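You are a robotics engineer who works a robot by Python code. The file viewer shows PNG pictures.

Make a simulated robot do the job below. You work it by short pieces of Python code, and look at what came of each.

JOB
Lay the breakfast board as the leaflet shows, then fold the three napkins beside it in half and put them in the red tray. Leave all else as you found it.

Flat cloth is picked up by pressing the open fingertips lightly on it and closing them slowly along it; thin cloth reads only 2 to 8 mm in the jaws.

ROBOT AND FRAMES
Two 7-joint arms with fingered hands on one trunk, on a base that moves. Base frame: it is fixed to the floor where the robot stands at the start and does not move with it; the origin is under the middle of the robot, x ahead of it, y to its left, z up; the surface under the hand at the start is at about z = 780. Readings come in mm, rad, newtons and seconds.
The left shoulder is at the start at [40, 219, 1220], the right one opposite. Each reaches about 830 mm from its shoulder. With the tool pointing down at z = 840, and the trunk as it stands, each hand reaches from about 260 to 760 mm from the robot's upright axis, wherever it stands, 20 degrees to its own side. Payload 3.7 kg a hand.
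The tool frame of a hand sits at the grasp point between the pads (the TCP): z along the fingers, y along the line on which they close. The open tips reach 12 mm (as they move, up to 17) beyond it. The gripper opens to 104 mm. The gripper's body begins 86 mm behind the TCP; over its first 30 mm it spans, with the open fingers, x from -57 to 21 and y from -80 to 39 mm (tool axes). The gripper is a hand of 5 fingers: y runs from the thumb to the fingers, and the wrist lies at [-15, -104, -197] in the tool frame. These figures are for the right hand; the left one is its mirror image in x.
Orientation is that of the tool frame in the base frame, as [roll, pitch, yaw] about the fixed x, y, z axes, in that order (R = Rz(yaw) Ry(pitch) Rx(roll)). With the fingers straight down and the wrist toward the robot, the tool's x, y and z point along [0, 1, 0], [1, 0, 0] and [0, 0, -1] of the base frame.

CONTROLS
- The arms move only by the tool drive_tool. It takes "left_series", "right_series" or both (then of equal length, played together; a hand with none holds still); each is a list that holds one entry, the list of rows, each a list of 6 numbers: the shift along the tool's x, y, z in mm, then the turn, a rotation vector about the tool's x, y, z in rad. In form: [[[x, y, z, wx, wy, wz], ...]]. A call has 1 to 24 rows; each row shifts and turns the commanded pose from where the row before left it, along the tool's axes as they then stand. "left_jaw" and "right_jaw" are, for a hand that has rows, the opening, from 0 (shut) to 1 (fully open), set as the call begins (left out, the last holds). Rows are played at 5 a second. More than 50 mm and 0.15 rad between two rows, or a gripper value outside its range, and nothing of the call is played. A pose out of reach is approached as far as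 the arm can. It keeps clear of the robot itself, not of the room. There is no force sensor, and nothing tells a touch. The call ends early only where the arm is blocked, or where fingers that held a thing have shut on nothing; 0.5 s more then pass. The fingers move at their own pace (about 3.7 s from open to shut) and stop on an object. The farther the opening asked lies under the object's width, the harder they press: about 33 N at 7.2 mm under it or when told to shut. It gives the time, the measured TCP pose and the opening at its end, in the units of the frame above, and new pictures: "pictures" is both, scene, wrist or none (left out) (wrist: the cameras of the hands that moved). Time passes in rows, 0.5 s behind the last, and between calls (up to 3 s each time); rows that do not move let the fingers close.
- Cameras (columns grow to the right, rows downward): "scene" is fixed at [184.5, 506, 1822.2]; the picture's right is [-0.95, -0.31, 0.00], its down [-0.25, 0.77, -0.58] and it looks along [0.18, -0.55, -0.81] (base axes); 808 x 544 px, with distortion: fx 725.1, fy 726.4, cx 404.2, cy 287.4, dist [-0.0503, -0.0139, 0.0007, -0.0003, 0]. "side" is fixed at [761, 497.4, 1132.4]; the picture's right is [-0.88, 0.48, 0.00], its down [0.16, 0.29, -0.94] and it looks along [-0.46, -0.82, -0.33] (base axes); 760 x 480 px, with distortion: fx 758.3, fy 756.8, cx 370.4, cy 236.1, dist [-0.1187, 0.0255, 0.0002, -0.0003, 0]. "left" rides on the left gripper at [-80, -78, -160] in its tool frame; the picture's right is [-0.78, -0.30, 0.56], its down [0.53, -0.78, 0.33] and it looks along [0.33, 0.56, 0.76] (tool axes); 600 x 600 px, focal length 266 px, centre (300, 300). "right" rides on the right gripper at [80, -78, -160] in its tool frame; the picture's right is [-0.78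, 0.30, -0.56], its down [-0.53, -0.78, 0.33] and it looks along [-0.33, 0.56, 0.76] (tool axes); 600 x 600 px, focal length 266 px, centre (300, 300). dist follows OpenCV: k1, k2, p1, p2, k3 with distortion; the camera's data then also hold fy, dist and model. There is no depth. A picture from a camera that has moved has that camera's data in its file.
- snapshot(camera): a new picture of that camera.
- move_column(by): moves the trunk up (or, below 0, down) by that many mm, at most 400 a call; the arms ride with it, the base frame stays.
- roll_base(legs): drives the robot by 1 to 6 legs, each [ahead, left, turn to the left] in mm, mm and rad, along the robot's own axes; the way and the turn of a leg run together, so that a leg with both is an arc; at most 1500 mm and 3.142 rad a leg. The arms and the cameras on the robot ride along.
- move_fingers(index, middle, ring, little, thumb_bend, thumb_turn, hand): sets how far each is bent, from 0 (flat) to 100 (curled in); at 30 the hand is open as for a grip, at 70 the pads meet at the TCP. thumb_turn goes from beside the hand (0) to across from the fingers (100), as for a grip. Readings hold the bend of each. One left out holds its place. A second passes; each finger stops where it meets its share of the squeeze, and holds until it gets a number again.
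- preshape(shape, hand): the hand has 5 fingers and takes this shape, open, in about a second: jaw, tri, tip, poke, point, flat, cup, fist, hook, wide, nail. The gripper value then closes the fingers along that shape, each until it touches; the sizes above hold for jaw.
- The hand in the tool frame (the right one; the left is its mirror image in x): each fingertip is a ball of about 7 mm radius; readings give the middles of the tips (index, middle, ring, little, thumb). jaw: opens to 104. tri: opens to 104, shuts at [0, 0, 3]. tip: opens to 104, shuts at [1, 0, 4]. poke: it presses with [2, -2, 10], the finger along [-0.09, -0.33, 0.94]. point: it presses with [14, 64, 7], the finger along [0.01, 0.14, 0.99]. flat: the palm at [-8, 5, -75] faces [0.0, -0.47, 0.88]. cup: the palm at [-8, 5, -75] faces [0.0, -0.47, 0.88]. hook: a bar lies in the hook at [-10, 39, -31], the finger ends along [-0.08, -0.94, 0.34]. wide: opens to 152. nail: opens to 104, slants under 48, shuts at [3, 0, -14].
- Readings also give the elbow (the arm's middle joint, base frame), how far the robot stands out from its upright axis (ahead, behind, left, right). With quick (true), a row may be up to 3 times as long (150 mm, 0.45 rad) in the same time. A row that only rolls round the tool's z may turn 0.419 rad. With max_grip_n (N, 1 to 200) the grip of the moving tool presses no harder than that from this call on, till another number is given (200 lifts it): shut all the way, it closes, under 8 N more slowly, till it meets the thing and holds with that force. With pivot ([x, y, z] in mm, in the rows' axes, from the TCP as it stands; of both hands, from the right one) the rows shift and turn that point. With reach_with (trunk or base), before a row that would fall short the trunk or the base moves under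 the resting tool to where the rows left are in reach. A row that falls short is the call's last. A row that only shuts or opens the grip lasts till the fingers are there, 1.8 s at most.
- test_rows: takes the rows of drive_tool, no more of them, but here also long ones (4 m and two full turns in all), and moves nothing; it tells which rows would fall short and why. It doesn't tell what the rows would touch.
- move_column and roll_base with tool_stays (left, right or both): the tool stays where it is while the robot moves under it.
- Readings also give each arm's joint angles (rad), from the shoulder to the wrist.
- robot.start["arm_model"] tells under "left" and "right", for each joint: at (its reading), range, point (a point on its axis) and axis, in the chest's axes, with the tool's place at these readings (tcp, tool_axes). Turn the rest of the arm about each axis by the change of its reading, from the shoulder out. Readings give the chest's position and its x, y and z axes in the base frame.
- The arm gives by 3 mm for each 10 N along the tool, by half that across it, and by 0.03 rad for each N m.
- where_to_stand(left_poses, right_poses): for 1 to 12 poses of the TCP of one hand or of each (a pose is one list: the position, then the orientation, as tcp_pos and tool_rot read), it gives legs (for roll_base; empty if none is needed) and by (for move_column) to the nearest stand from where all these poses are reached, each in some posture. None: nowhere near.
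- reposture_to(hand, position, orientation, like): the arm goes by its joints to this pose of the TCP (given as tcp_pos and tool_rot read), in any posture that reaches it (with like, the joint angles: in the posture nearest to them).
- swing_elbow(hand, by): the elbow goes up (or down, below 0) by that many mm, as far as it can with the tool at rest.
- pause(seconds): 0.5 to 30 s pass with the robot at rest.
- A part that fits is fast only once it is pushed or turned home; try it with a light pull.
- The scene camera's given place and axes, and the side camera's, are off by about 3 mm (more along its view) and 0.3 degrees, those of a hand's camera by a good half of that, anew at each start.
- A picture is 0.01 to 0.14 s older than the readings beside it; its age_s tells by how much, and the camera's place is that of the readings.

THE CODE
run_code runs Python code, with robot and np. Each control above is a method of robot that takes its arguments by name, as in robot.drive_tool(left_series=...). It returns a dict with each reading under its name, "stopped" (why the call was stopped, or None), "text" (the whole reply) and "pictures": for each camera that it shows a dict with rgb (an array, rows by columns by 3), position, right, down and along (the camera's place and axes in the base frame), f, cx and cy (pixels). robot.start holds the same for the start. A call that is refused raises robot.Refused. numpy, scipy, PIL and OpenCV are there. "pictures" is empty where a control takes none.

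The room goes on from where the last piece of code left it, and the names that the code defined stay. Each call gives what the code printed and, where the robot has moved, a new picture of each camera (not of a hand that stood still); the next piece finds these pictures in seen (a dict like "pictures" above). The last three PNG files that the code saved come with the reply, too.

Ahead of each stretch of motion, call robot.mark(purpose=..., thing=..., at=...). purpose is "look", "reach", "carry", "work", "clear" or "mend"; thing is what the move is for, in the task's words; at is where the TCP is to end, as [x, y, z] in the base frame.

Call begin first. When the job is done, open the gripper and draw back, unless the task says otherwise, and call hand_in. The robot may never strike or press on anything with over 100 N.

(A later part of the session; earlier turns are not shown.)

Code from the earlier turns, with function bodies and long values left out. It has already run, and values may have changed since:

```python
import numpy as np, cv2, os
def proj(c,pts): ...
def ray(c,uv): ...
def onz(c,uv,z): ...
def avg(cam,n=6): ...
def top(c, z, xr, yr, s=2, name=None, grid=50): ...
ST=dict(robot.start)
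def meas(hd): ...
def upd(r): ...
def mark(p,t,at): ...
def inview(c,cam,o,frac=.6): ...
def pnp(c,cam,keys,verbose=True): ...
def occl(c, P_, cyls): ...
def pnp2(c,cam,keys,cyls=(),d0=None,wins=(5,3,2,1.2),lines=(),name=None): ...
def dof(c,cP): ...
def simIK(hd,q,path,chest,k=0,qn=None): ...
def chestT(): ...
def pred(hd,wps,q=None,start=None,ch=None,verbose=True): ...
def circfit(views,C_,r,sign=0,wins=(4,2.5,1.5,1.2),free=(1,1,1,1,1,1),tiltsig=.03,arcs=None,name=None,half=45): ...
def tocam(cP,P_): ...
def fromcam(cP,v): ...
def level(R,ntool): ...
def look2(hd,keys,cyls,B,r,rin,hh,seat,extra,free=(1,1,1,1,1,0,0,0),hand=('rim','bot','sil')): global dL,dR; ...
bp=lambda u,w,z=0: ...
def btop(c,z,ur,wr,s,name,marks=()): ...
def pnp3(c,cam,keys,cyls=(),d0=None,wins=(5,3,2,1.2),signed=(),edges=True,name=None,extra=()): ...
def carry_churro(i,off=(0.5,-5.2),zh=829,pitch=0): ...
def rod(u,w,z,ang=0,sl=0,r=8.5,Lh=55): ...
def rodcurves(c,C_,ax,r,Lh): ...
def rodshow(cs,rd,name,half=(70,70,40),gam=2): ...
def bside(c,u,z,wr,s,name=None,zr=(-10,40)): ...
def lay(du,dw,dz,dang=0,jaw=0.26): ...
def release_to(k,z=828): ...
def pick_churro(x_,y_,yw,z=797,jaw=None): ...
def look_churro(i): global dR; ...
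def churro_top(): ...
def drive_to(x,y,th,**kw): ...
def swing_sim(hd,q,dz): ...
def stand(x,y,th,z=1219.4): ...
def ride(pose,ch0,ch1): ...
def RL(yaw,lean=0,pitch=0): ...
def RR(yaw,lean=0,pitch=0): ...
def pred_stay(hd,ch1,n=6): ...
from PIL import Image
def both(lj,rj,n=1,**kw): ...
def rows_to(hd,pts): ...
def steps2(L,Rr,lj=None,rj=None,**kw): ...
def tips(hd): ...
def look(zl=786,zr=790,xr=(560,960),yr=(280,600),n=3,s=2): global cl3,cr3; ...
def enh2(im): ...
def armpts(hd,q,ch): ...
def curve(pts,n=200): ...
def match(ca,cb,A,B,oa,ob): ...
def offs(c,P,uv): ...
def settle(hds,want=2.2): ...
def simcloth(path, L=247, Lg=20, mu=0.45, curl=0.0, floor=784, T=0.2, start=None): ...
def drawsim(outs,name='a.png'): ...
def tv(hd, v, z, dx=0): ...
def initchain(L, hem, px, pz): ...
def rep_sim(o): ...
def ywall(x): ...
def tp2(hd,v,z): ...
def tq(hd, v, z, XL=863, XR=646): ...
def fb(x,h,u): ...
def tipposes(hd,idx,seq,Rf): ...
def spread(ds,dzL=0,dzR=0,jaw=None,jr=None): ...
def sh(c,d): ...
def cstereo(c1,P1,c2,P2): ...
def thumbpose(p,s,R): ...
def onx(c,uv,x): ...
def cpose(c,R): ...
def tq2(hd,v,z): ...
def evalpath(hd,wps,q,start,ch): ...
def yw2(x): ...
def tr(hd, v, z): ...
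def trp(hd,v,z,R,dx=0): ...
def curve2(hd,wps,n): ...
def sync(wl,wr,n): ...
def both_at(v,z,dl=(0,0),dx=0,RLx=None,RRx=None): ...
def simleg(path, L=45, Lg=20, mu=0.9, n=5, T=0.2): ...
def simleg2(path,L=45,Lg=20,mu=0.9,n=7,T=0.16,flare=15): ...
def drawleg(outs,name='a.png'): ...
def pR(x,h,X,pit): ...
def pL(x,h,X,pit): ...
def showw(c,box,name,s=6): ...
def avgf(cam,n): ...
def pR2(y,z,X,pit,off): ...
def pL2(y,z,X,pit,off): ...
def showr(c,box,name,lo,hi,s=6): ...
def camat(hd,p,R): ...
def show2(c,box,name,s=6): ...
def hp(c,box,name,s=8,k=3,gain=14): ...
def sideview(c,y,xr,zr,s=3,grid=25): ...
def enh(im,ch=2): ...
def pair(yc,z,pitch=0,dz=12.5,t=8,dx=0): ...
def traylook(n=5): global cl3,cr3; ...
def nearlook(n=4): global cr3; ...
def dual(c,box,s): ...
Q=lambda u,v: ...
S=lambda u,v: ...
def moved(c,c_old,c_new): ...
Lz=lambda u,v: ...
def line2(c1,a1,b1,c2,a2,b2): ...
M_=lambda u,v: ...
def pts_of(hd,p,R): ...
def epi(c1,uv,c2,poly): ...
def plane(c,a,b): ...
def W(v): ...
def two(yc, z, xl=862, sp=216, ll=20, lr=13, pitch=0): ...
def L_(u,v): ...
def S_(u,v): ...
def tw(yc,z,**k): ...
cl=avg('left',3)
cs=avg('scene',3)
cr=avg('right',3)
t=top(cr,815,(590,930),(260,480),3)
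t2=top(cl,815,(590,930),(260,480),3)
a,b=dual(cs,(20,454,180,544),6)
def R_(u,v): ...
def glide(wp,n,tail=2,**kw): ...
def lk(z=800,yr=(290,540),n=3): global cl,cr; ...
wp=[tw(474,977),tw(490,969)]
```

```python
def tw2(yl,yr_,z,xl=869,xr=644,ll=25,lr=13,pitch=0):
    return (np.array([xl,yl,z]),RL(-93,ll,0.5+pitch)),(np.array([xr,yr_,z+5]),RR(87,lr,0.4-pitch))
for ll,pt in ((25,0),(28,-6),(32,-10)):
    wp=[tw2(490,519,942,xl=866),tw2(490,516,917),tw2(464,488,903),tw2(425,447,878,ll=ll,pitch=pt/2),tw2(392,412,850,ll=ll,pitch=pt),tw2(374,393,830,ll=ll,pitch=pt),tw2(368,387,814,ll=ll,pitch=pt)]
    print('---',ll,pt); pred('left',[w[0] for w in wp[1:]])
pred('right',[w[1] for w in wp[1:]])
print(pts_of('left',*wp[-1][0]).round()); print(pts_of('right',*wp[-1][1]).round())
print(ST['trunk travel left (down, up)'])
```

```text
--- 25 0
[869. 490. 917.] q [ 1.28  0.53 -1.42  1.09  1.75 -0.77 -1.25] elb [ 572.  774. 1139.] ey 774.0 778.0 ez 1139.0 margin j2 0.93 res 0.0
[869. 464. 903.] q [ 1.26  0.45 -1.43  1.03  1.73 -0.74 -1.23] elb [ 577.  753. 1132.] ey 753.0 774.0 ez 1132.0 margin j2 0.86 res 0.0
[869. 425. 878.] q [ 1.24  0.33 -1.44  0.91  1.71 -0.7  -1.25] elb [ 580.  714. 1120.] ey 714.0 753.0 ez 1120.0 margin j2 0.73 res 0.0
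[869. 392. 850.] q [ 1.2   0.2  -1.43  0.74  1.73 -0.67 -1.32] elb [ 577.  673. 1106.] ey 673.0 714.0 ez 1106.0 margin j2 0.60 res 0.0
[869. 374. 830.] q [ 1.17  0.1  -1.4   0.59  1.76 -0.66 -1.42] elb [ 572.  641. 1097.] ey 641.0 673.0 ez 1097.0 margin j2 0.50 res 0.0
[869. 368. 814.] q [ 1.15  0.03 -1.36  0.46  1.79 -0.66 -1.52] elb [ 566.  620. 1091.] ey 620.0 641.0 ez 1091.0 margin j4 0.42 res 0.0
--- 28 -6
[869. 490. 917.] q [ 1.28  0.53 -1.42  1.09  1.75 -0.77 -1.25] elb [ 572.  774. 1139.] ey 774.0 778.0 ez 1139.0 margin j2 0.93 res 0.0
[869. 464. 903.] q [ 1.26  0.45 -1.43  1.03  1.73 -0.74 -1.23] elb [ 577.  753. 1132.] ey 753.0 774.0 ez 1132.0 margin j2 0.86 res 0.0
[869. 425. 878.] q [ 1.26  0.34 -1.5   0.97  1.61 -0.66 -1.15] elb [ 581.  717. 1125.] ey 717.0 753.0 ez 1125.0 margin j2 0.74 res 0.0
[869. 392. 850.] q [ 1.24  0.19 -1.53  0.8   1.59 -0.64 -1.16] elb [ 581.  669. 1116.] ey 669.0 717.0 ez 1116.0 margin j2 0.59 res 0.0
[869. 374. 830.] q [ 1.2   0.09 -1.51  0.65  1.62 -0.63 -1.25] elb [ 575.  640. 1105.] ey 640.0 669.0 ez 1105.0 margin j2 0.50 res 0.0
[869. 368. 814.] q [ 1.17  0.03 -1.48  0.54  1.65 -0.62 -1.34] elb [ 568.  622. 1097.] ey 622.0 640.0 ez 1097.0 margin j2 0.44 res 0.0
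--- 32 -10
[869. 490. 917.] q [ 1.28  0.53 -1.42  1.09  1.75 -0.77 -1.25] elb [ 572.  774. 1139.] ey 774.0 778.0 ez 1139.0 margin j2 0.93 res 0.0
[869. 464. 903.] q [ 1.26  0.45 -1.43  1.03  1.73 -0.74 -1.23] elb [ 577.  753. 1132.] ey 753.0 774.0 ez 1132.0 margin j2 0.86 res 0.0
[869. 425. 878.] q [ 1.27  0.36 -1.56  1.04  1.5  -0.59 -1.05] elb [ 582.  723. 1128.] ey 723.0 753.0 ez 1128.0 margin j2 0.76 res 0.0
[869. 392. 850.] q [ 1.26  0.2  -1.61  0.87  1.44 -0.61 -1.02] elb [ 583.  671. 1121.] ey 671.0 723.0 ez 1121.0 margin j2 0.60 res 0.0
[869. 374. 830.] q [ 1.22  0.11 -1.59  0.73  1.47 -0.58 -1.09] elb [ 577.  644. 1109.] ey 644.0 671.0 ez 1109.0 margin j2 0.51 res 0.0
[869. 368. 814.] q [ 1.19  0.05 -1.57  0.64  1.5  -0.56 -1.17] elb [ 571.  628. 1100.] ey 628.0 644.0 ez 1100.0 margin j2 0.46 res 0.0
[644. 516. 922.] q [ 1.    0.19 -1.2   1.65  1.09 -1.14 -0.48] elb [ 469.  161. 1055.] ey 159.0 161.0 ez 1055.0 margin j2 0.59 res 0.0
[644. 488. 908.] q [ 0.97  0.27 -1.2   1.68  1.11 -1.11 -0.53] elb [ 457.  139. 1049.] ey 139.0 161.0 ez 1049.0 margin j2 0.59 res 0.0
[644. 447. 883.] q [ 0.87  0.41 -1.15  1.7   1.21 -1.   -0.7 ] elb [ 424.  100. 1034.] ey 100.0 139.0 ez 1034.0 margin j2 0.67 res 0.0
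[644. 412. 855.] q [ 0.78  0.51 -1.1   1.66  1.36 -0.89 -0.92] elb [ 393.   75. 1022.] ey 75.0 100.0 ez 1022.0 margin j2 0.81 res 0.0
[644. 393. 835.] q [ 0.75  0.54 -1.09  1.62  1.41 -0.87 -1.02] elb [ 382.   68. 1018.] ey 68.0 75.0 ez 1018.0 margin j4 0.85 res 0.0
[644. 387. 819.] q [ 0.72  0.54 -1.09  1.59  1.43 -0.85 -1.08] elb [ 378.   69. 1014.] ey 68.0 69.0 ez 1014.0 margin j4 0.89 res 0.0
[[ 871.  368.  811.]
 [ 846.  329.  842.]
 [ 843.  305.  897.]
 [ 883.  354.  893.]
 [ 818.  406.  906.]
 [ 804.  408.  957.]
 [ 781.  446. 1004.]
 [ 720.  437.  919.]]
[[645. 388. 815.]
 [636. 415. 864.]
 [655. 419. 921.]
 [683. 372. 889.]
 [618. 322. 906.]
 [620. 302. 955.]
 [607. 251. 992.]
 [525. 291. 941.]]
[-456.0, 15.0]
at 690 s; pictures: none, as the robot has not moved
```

```python
wp=[tw2(491,519,944,xl=866,ll=24),tw2(492,518,916,xl=868,ll=25)]
mark('work','white napkin',wp[-1][0][0])
r=glide(wp,9,tail=1)
lk()
```

```text
left t 692.5 pos [867.4 492.7 916.5] err [-0.6  0.7  0.5] [-0.005 -0.    -0.003] w 0.0 q [1.264, 0.543, -1.393, 1.107, 1.735, -0.778, -1.25] stop None
right t 692.5 pos [643.3 518.6 920.5] err [-0.7  0.6 -0.5] [ 0.006  0.004 -0.003] w 0.0 q [0.995, 0.183, -1.203, 1.651, 1.079, -1.138, -0.469] stop None
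at 692 s; pictures: scene, right, left, side, a.png, b.png
```

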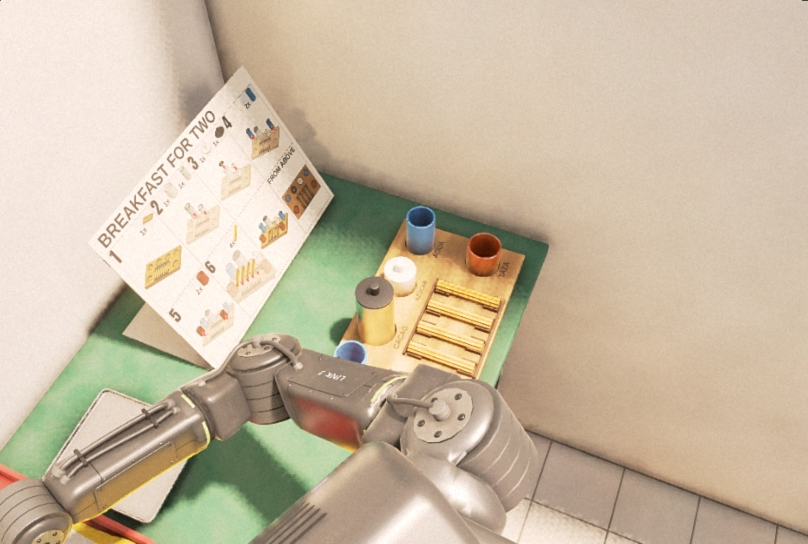

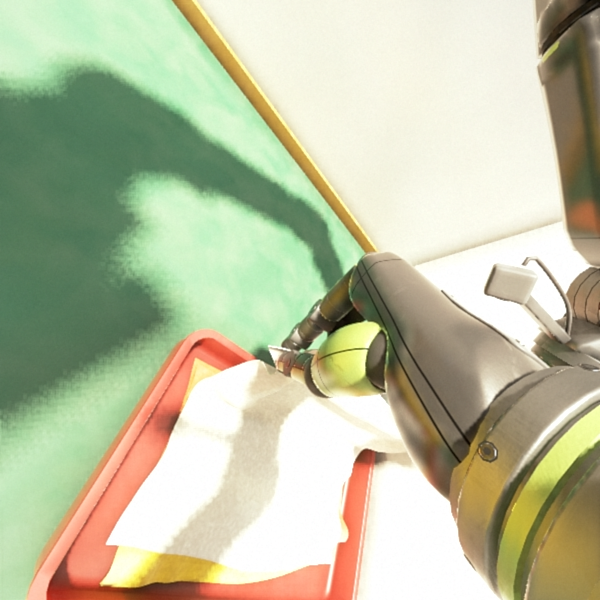

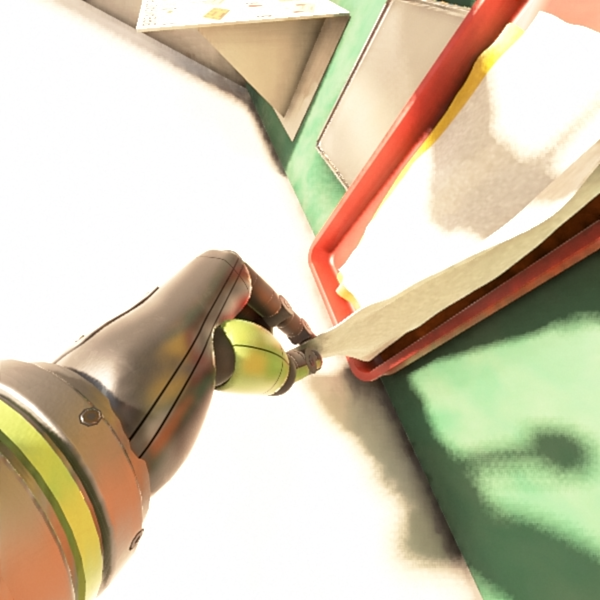

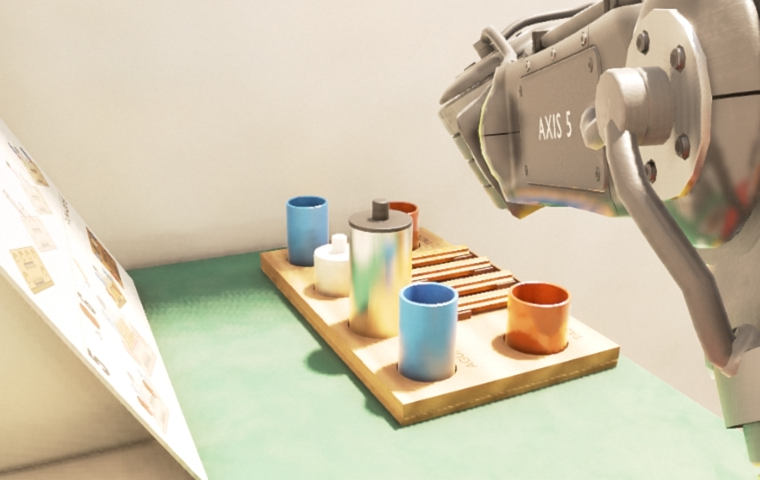

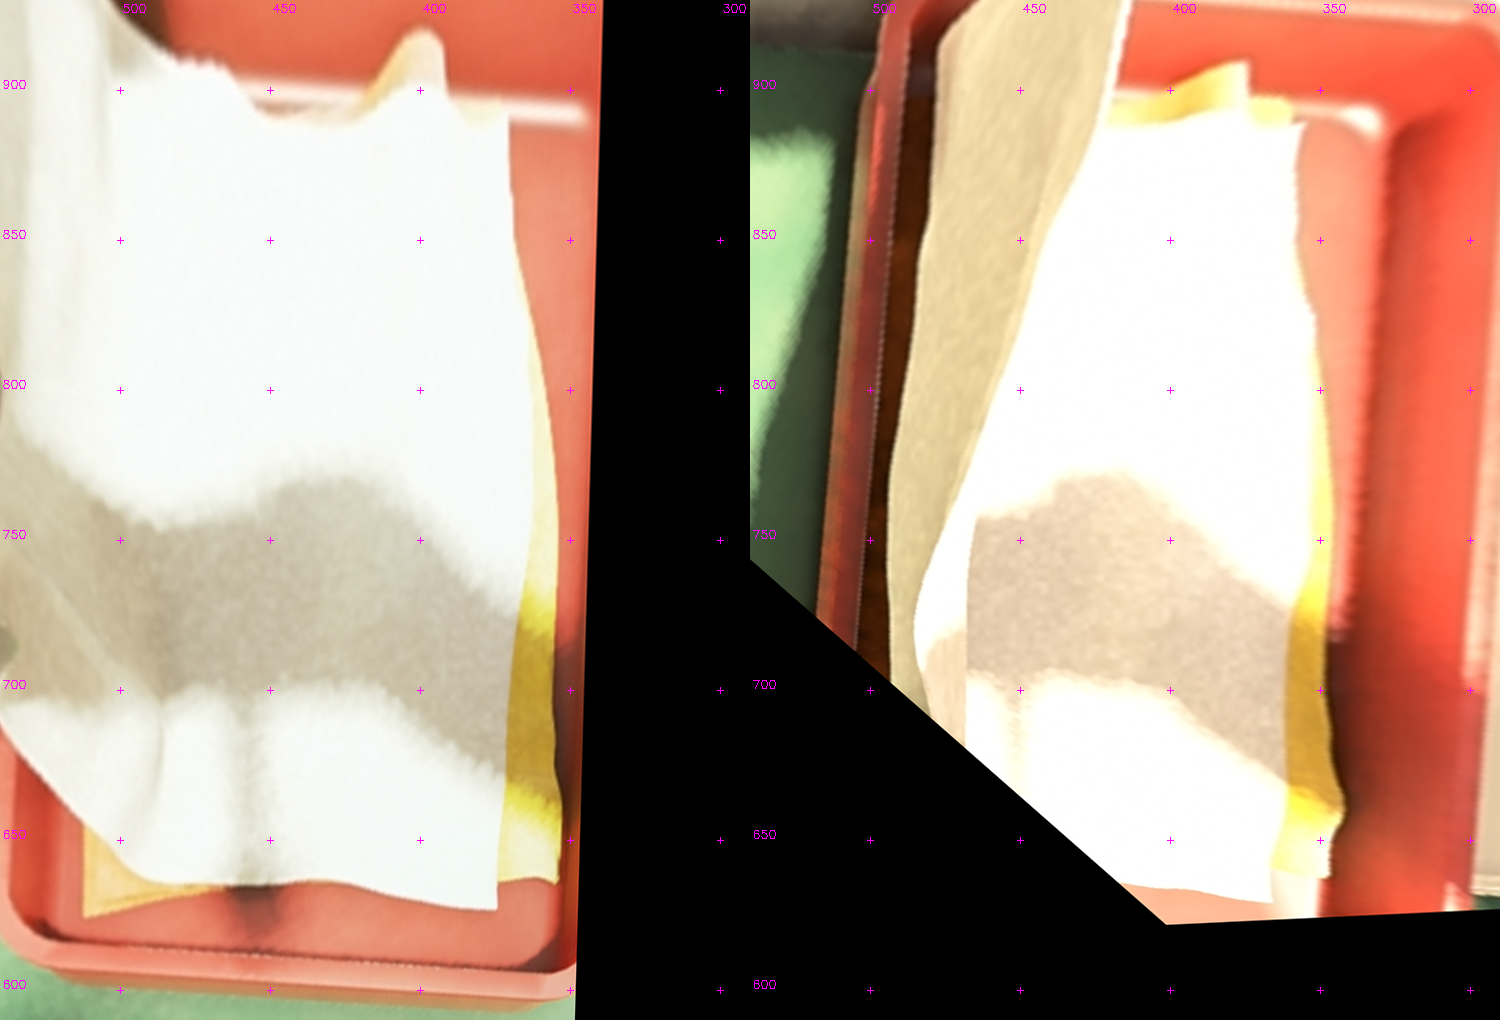

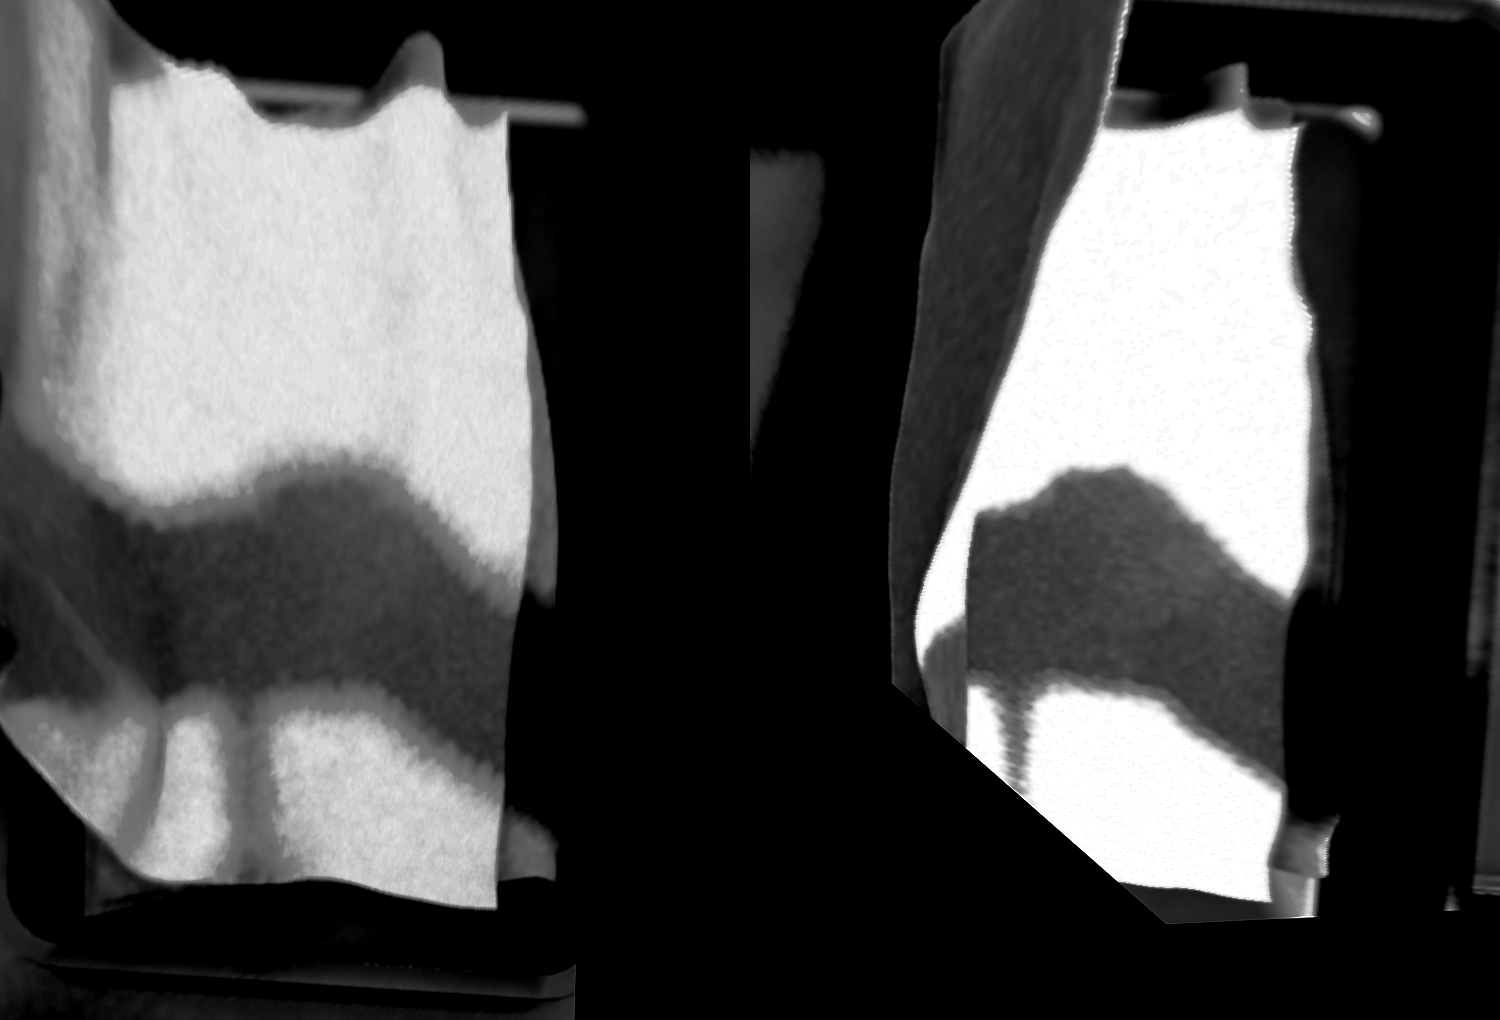

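```python
wp=[tw2(464,488,903),tw2(425,447,879,ll=26,lr=14,pitch=-4),tw2(394,413,853,ll=26,lr=15,pitch=-8),tw2(378,396,834,ll=26,lr=15,pitch=-8)]
mark('work','white napkin',wp[-1][0][0])
r=glide(wp,16,tail=1)
lk()
print(tips('left')[[0,4]],tips('right')[[0,4]])
```

```text
left t 696.6 pos [868.8 377.9 835.5] err [-0.2 -0.1  1.5] [-0.007  0.    -0.001] w 0.0 q [1.22, 0.093, -1.496, 0.644, 1.606, -0.689, -1.234] stop None
right t 696.6 pos [643.1 396.9 838.9] err [-0.9  0.9 -0.1] [-0.002  0.003  0.   ] w 0.0 q [0.771, 0.538, -1.133, 1.672, 1.316, -0.859, -0.927] stop None
left tool [[-1.6, 4.4, 5.0], [2.1, -6.9, 2.5]] base [[869.4, 374.1, 829.8], [872.2, 384.7, 835.0]]
right tool [[2.4, 3.0, 4.1], [-1.2, -7.8, 3.7]] base [[642.0, 400.6, 834.8], [644.8, 389.6, 834.5]]
[[869.35195138 374.14018769 829.80095087]
 [872.1563171  384.74029396 835.03576508]] [[642.0210115  400.59028811 834.80273781]
 [644.82401624 389.55244235 834.53982057]]
at 697 s; pictures: scene, right, left, side, a.png, b.png
```

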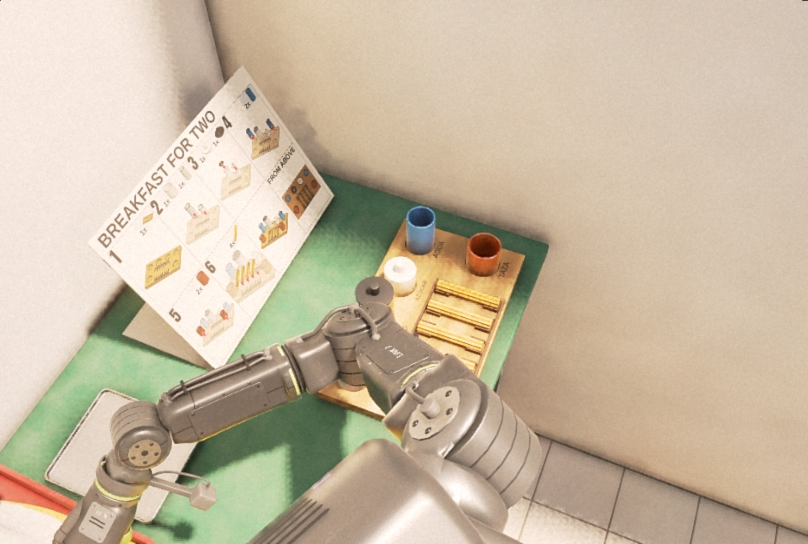

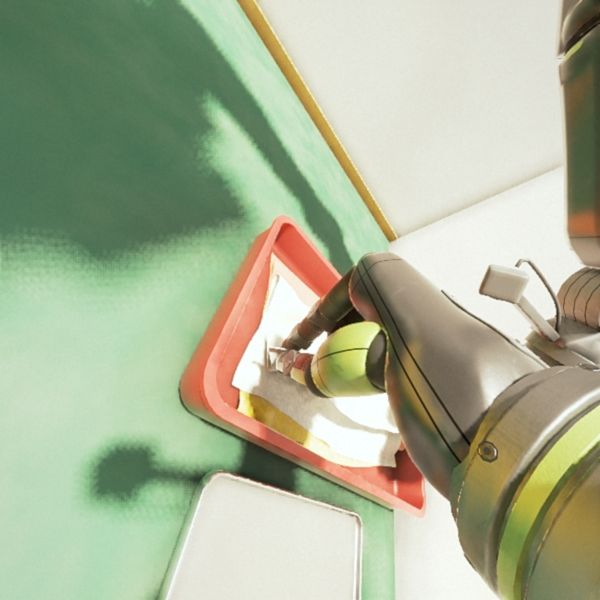

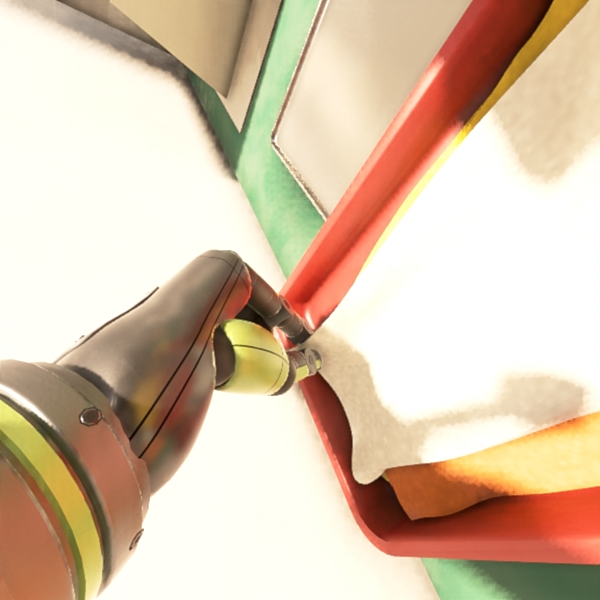

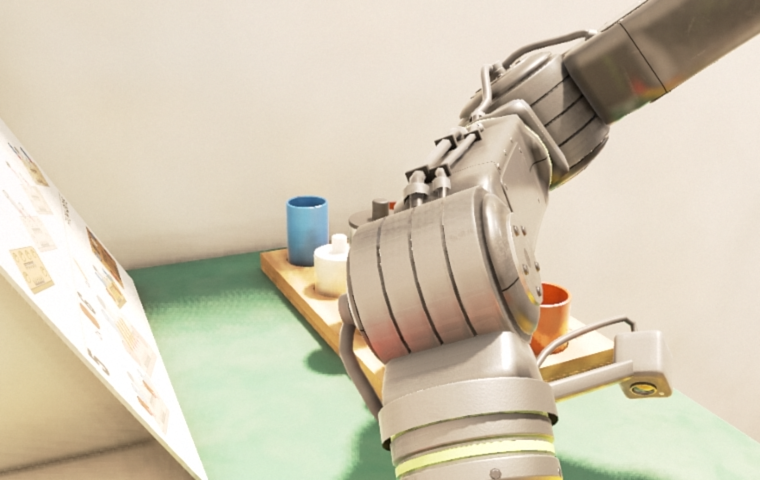

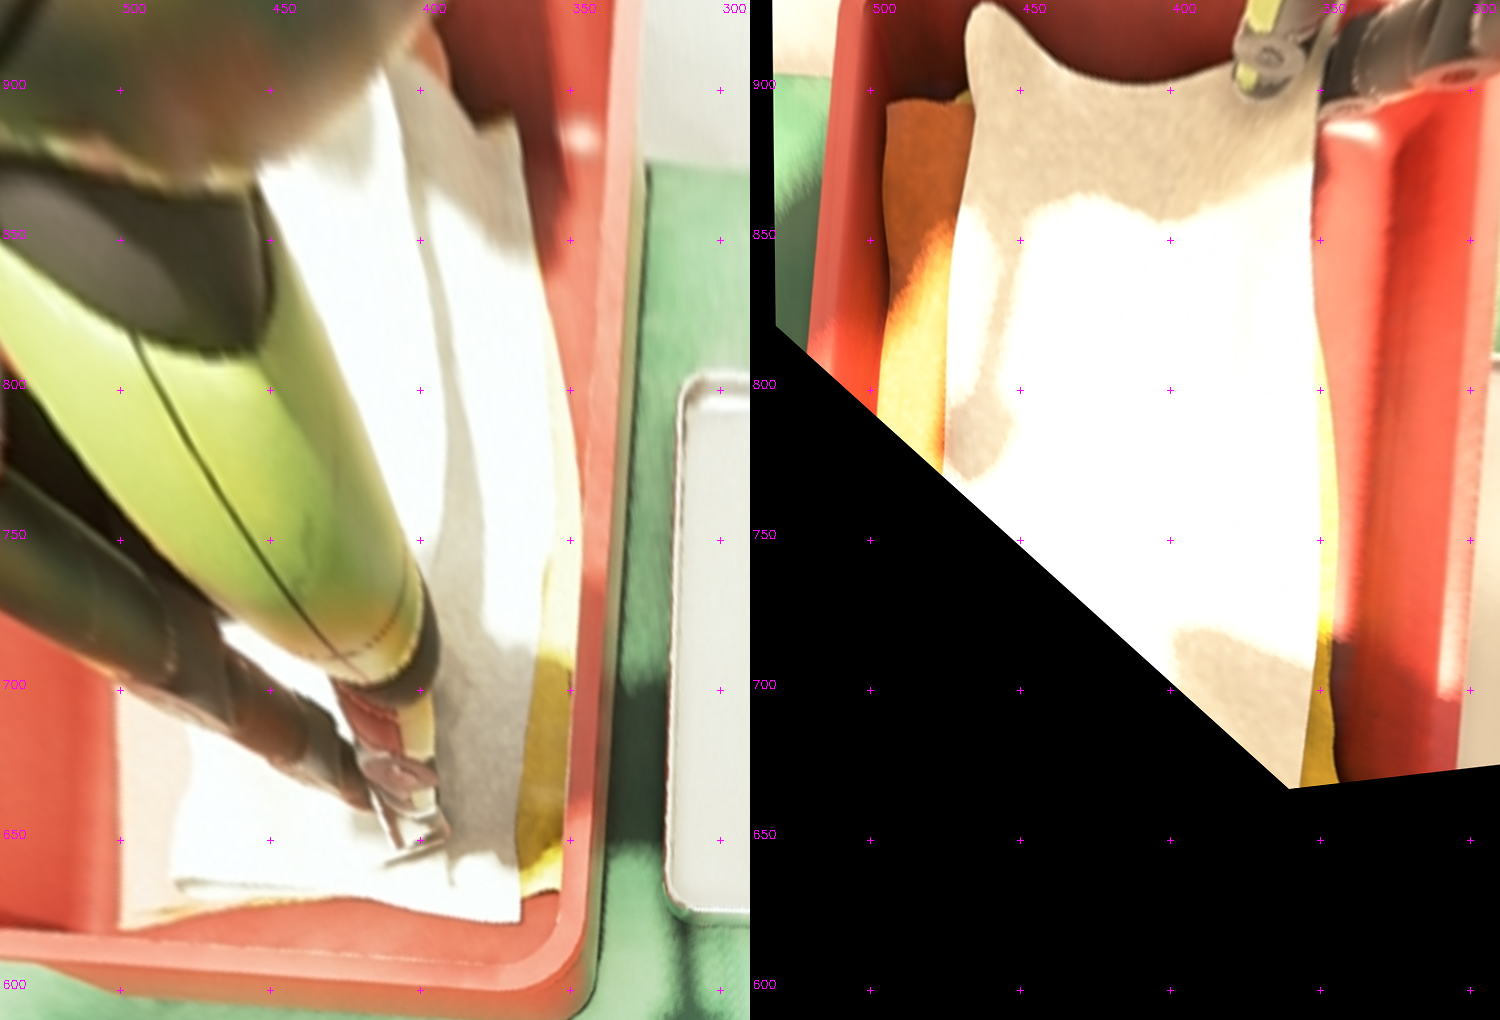

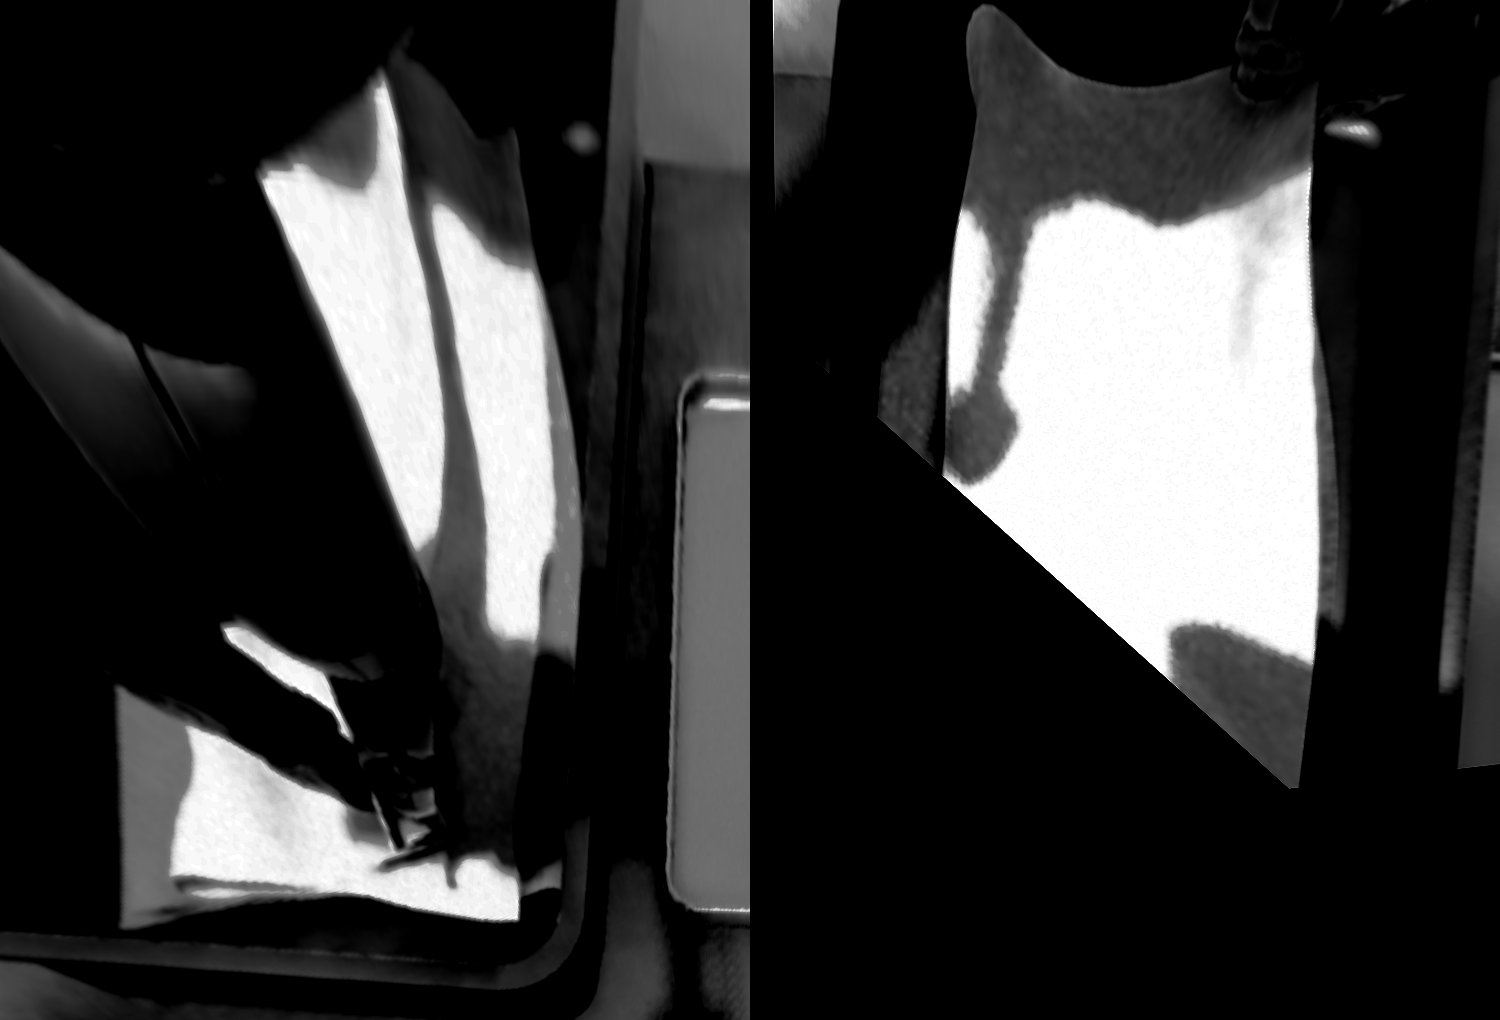

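```python
cr=avg('right',5); cl=avg('left',5)
a,b=dual(cr,(220,260,340,420),7); Image.fromarray(np.hstack([a,b])).save('a.png')
a,b=dual(cl,(270,270,420,510),5); Image.fromarray(np.hstack([a,b])).save('b.png')
a,b=dual(cr,(250,380,420,490),7); Image.fromarray(np.vstack([a,b])).save('c.png')
print(cr['position'],cl['position'])
```

```text
[520.3 307.1 960.3] [730.6 448.9 953.2]
at 697 s; pictures: a.png, b.png, c.png
```

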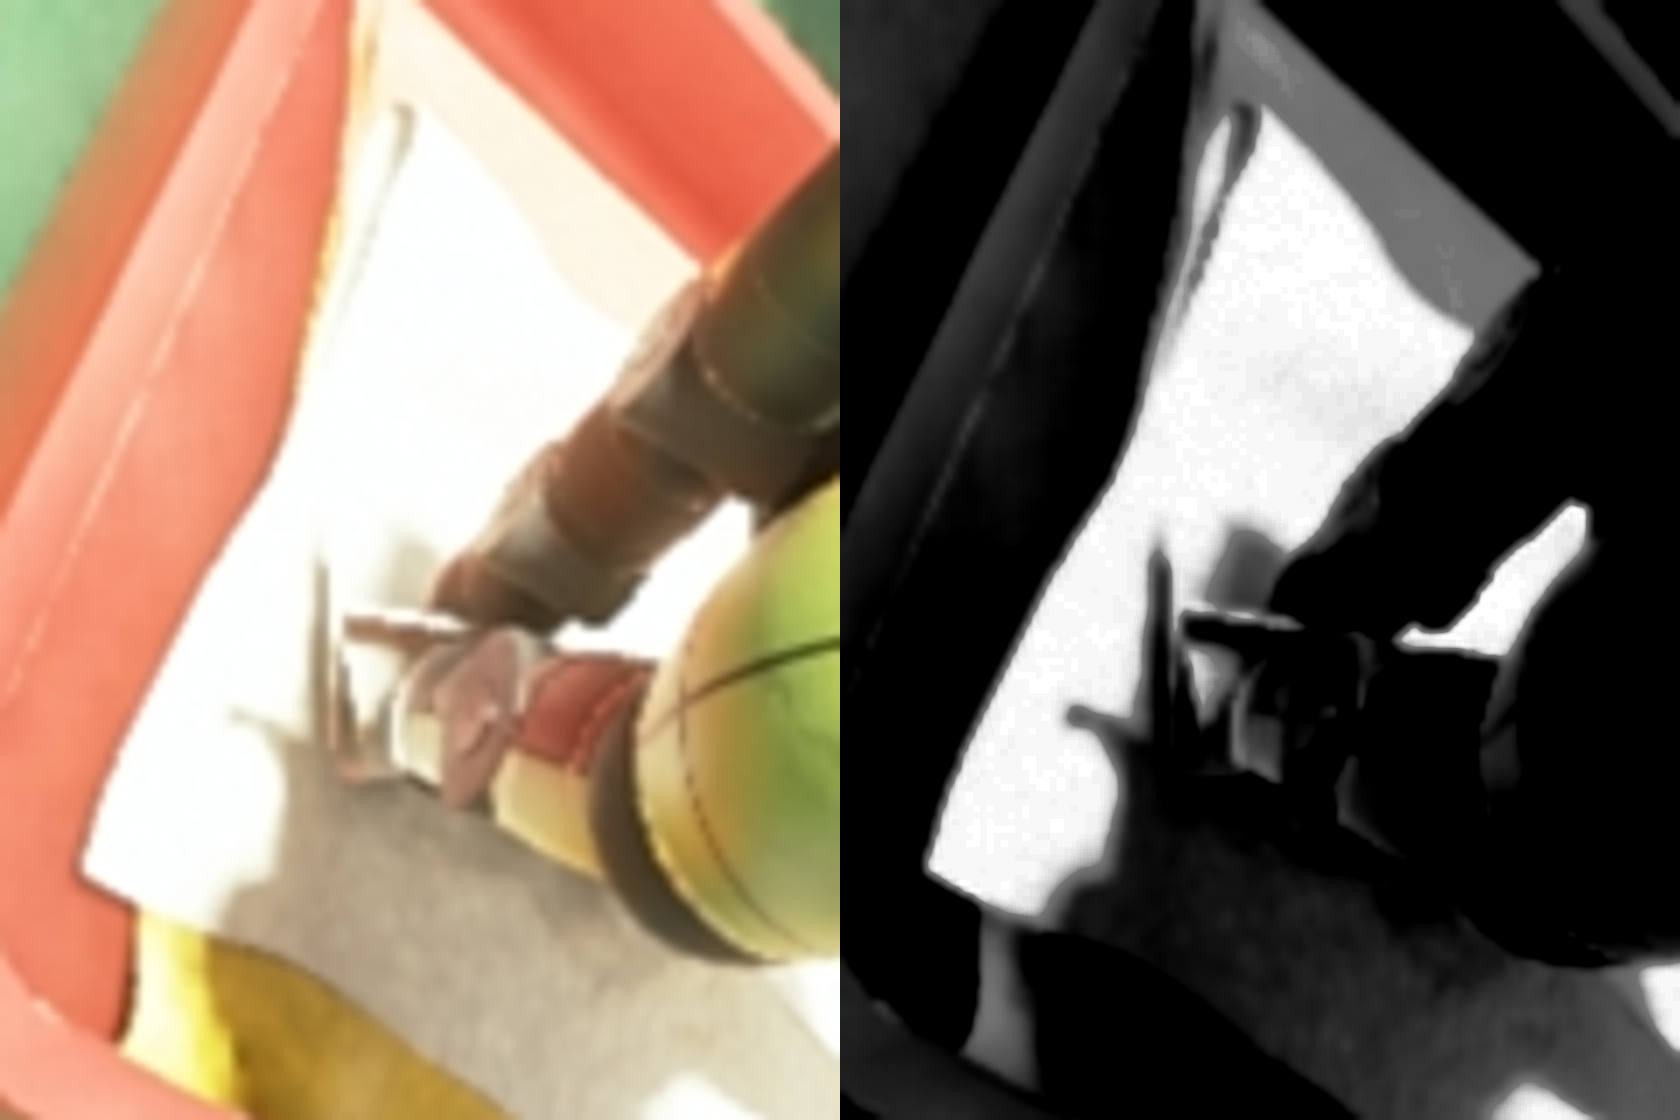

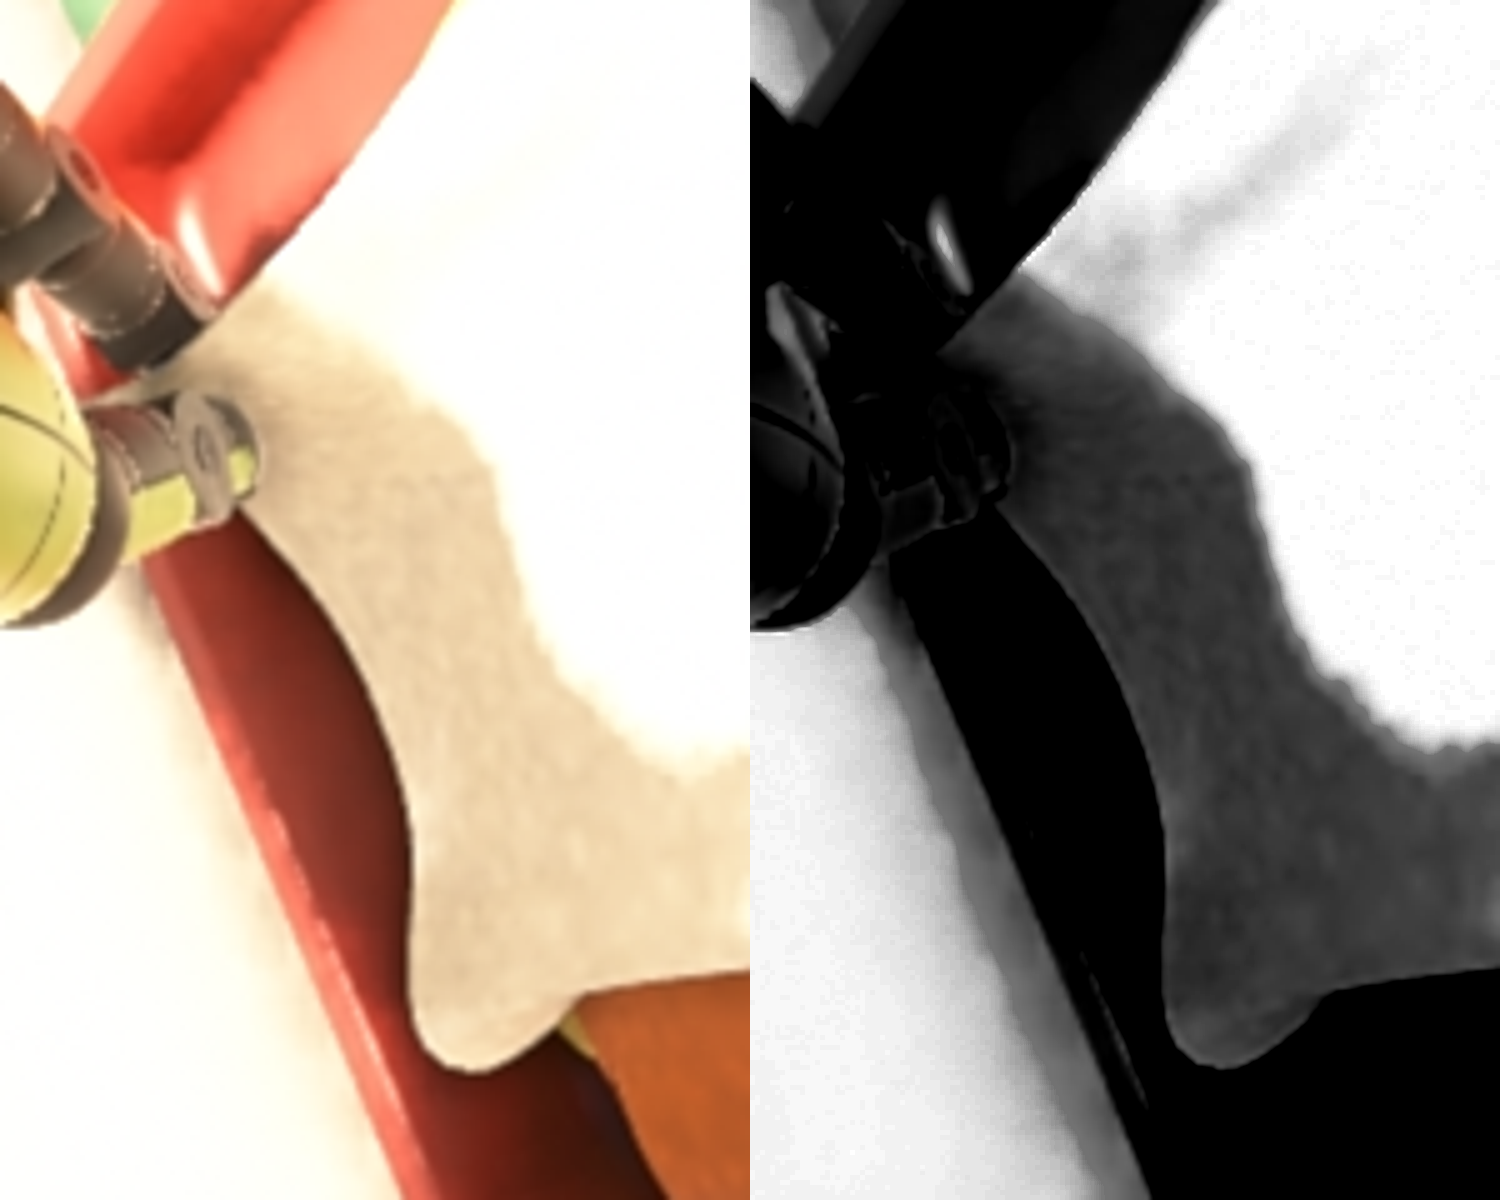

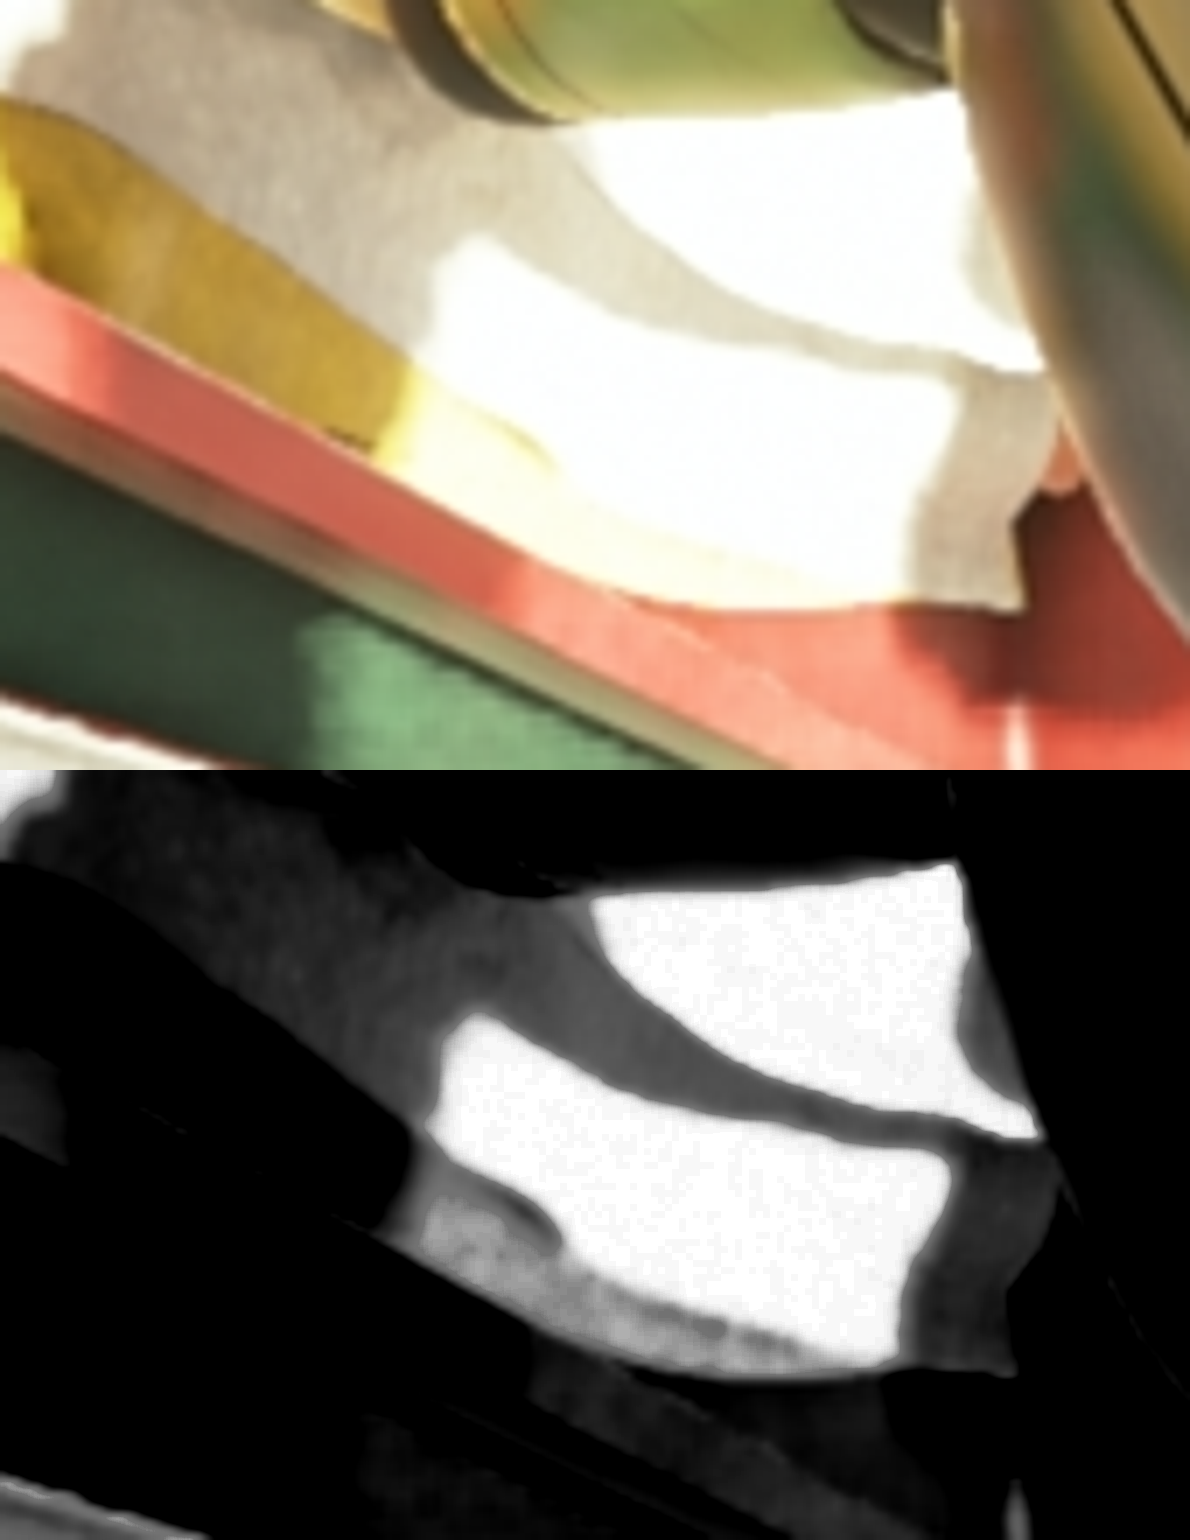

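```python
def Rr_(u,v): return (220+u/7-0.43,260+v/7-0.43)
def Ll_(u,v): return (270+u/5-0.4,270+v/5-0.4)
def onplane(c,uv,p,n):
    d=ray(c,uv)[0]; t=((p-c['position'])@n)/(d@n); return c['position']+t*d
pr,Rr1=meas('right'); pl,Rl1=meas('left')
for nm,uv in (('tip',(345,632)),('low',(345,785)),('hem',(470,628))):
    print(nm,[((onplane(cr,Rr_(*uv),pr+y*Rr1[:,1],Rr1[:,1])-pr)@Rr1).round(1).tolist() for y in (-8,-5,-2,1)])
    print('   base',[onplane(cr,Rr_(*uv),pr+y*Rr1[:,1],Rr1[:,1]).round(1).tolist() for y in (-8,-5,-2,1)])
for nm,uv in (('low',(345,785)),('e1',(330,650)),('e2',(325,540)),('e3',(350,290)),('foldtop',(415,112)),('foldbot',(388,115)),('botcorner',(83,872))):
    print(nm,[np.ravel(onz(cr,Rr_(*uv),z)).round().tolist() for z in (798,805,812,820,828)])
print('left tip',[((onplane(cl,Ll_(85,405),pl+y*Rl1[:,1],Rl1[:,1])-pl)@Rl1).round(1).tolist() for y in (-5,-2,1,4)])
print('far bottom corner by right cam',[np.ravel(onz(cr,(250+1020/7,380+610/7),z)).round().tolist() for z in (798,801,805)])
print('proj L tcp in right',proj(cr,pl))
```

```text
tip [[16.1, -8.0, 5.8], [13.4, -5.0, 12.9], [10.6, -2.0, 20.0], [7.9, 1.0, 27.2]]
   base [[628.7, 391.1, 828.2], [633.3, 394.8, 822.5], [638.0, 398.4, 816.8], [642.7, 402.0, 811.1]]
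low [[-6.8, -8.0, 45.9], [-10.5, -5.0, 54.8], [-14.3, -2.0, 63.6], [-18.0, 1.0, 72.5]]
   base [[661.3, 394.2, 795.5], [667.4, 397.9, 788.4], [673.5, 401.7, 781.3], [679.5, 405.4, 774.2]]
hem [[10.6, -8.0, -9.9], [7.6, -5.0, -3.5], [4.7, -2.0, 3.0], [1.7, 1.0, 9.4]]
   base [[629.8, 388.7, 844.6], [634.6, 392.2, 839.6], [639.3, 395.7, 834.6], [644.0, 399.2, 829.6]]
low [[659.0, 393.0, 798.0], [653.0, 389.0, 805.0], [647.0, 385.0, 812.0], [640.0, 381.0, 820.0], [634.0, 377.0, 828.0]]
e1 [[652.0, 407.0, 798.0], [646.0, 403.0, 805.0], [640.0, 398.0, 812.0], [634.0, 393.0, 820.0], [628.0, 389.0, 828.0]]
e2 [[647.0, 420.0, 798.0], [641.0, 415.0, 805.0], [636.0, 410.0, 812.0], [630.0, 404.0, 820.0], [623.0, 399.0, 828.0]]
e3 [[640.0, 454.0, 798.0], [635.0, 448.0, 805.0], [629.0, 442.0, 812.0], [623.0, 435.0, 820.0], [618.0, 427.0, 828.0]]
foldtop [[642.0, 490.0, 798.0], [637.0, 482.0, 805.0], [631.0, 474.0, 812.0], [625.0, 465.0, 820.0], [619.0, 456.0, 828.0]]
foldbot [[637.0, 485.0, 798.0], [632.0, 477.0, 805.0], [627.0, 470.0, 812.0], [622.0, 461.0, 820.0], [616.0, 452.0, 828.0]]
botcorner [[628.0, 370.0, 798.0], [623.0, 367.0, 805.0], [619.0, 364.0, 812.0], [613.0, 361.0, 820.0], [608.0, 358.0, 828.0]]
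left tip [[1.3, -5.0, -24.0], [4.7, -2.0, -18.3], [8.0, 1.0, -12.7], [11.4, 4.0, -7.1]]
far bottom corner by right cam [[906.0, 371.0, 798.0], [899.0, 369.0, 801.0], [890.0, 368.0, 805.0]]
proj L tcp in right [[413.34420167 454.69993094]]
at 697 s; pictures: none, as the robot has not moved
```

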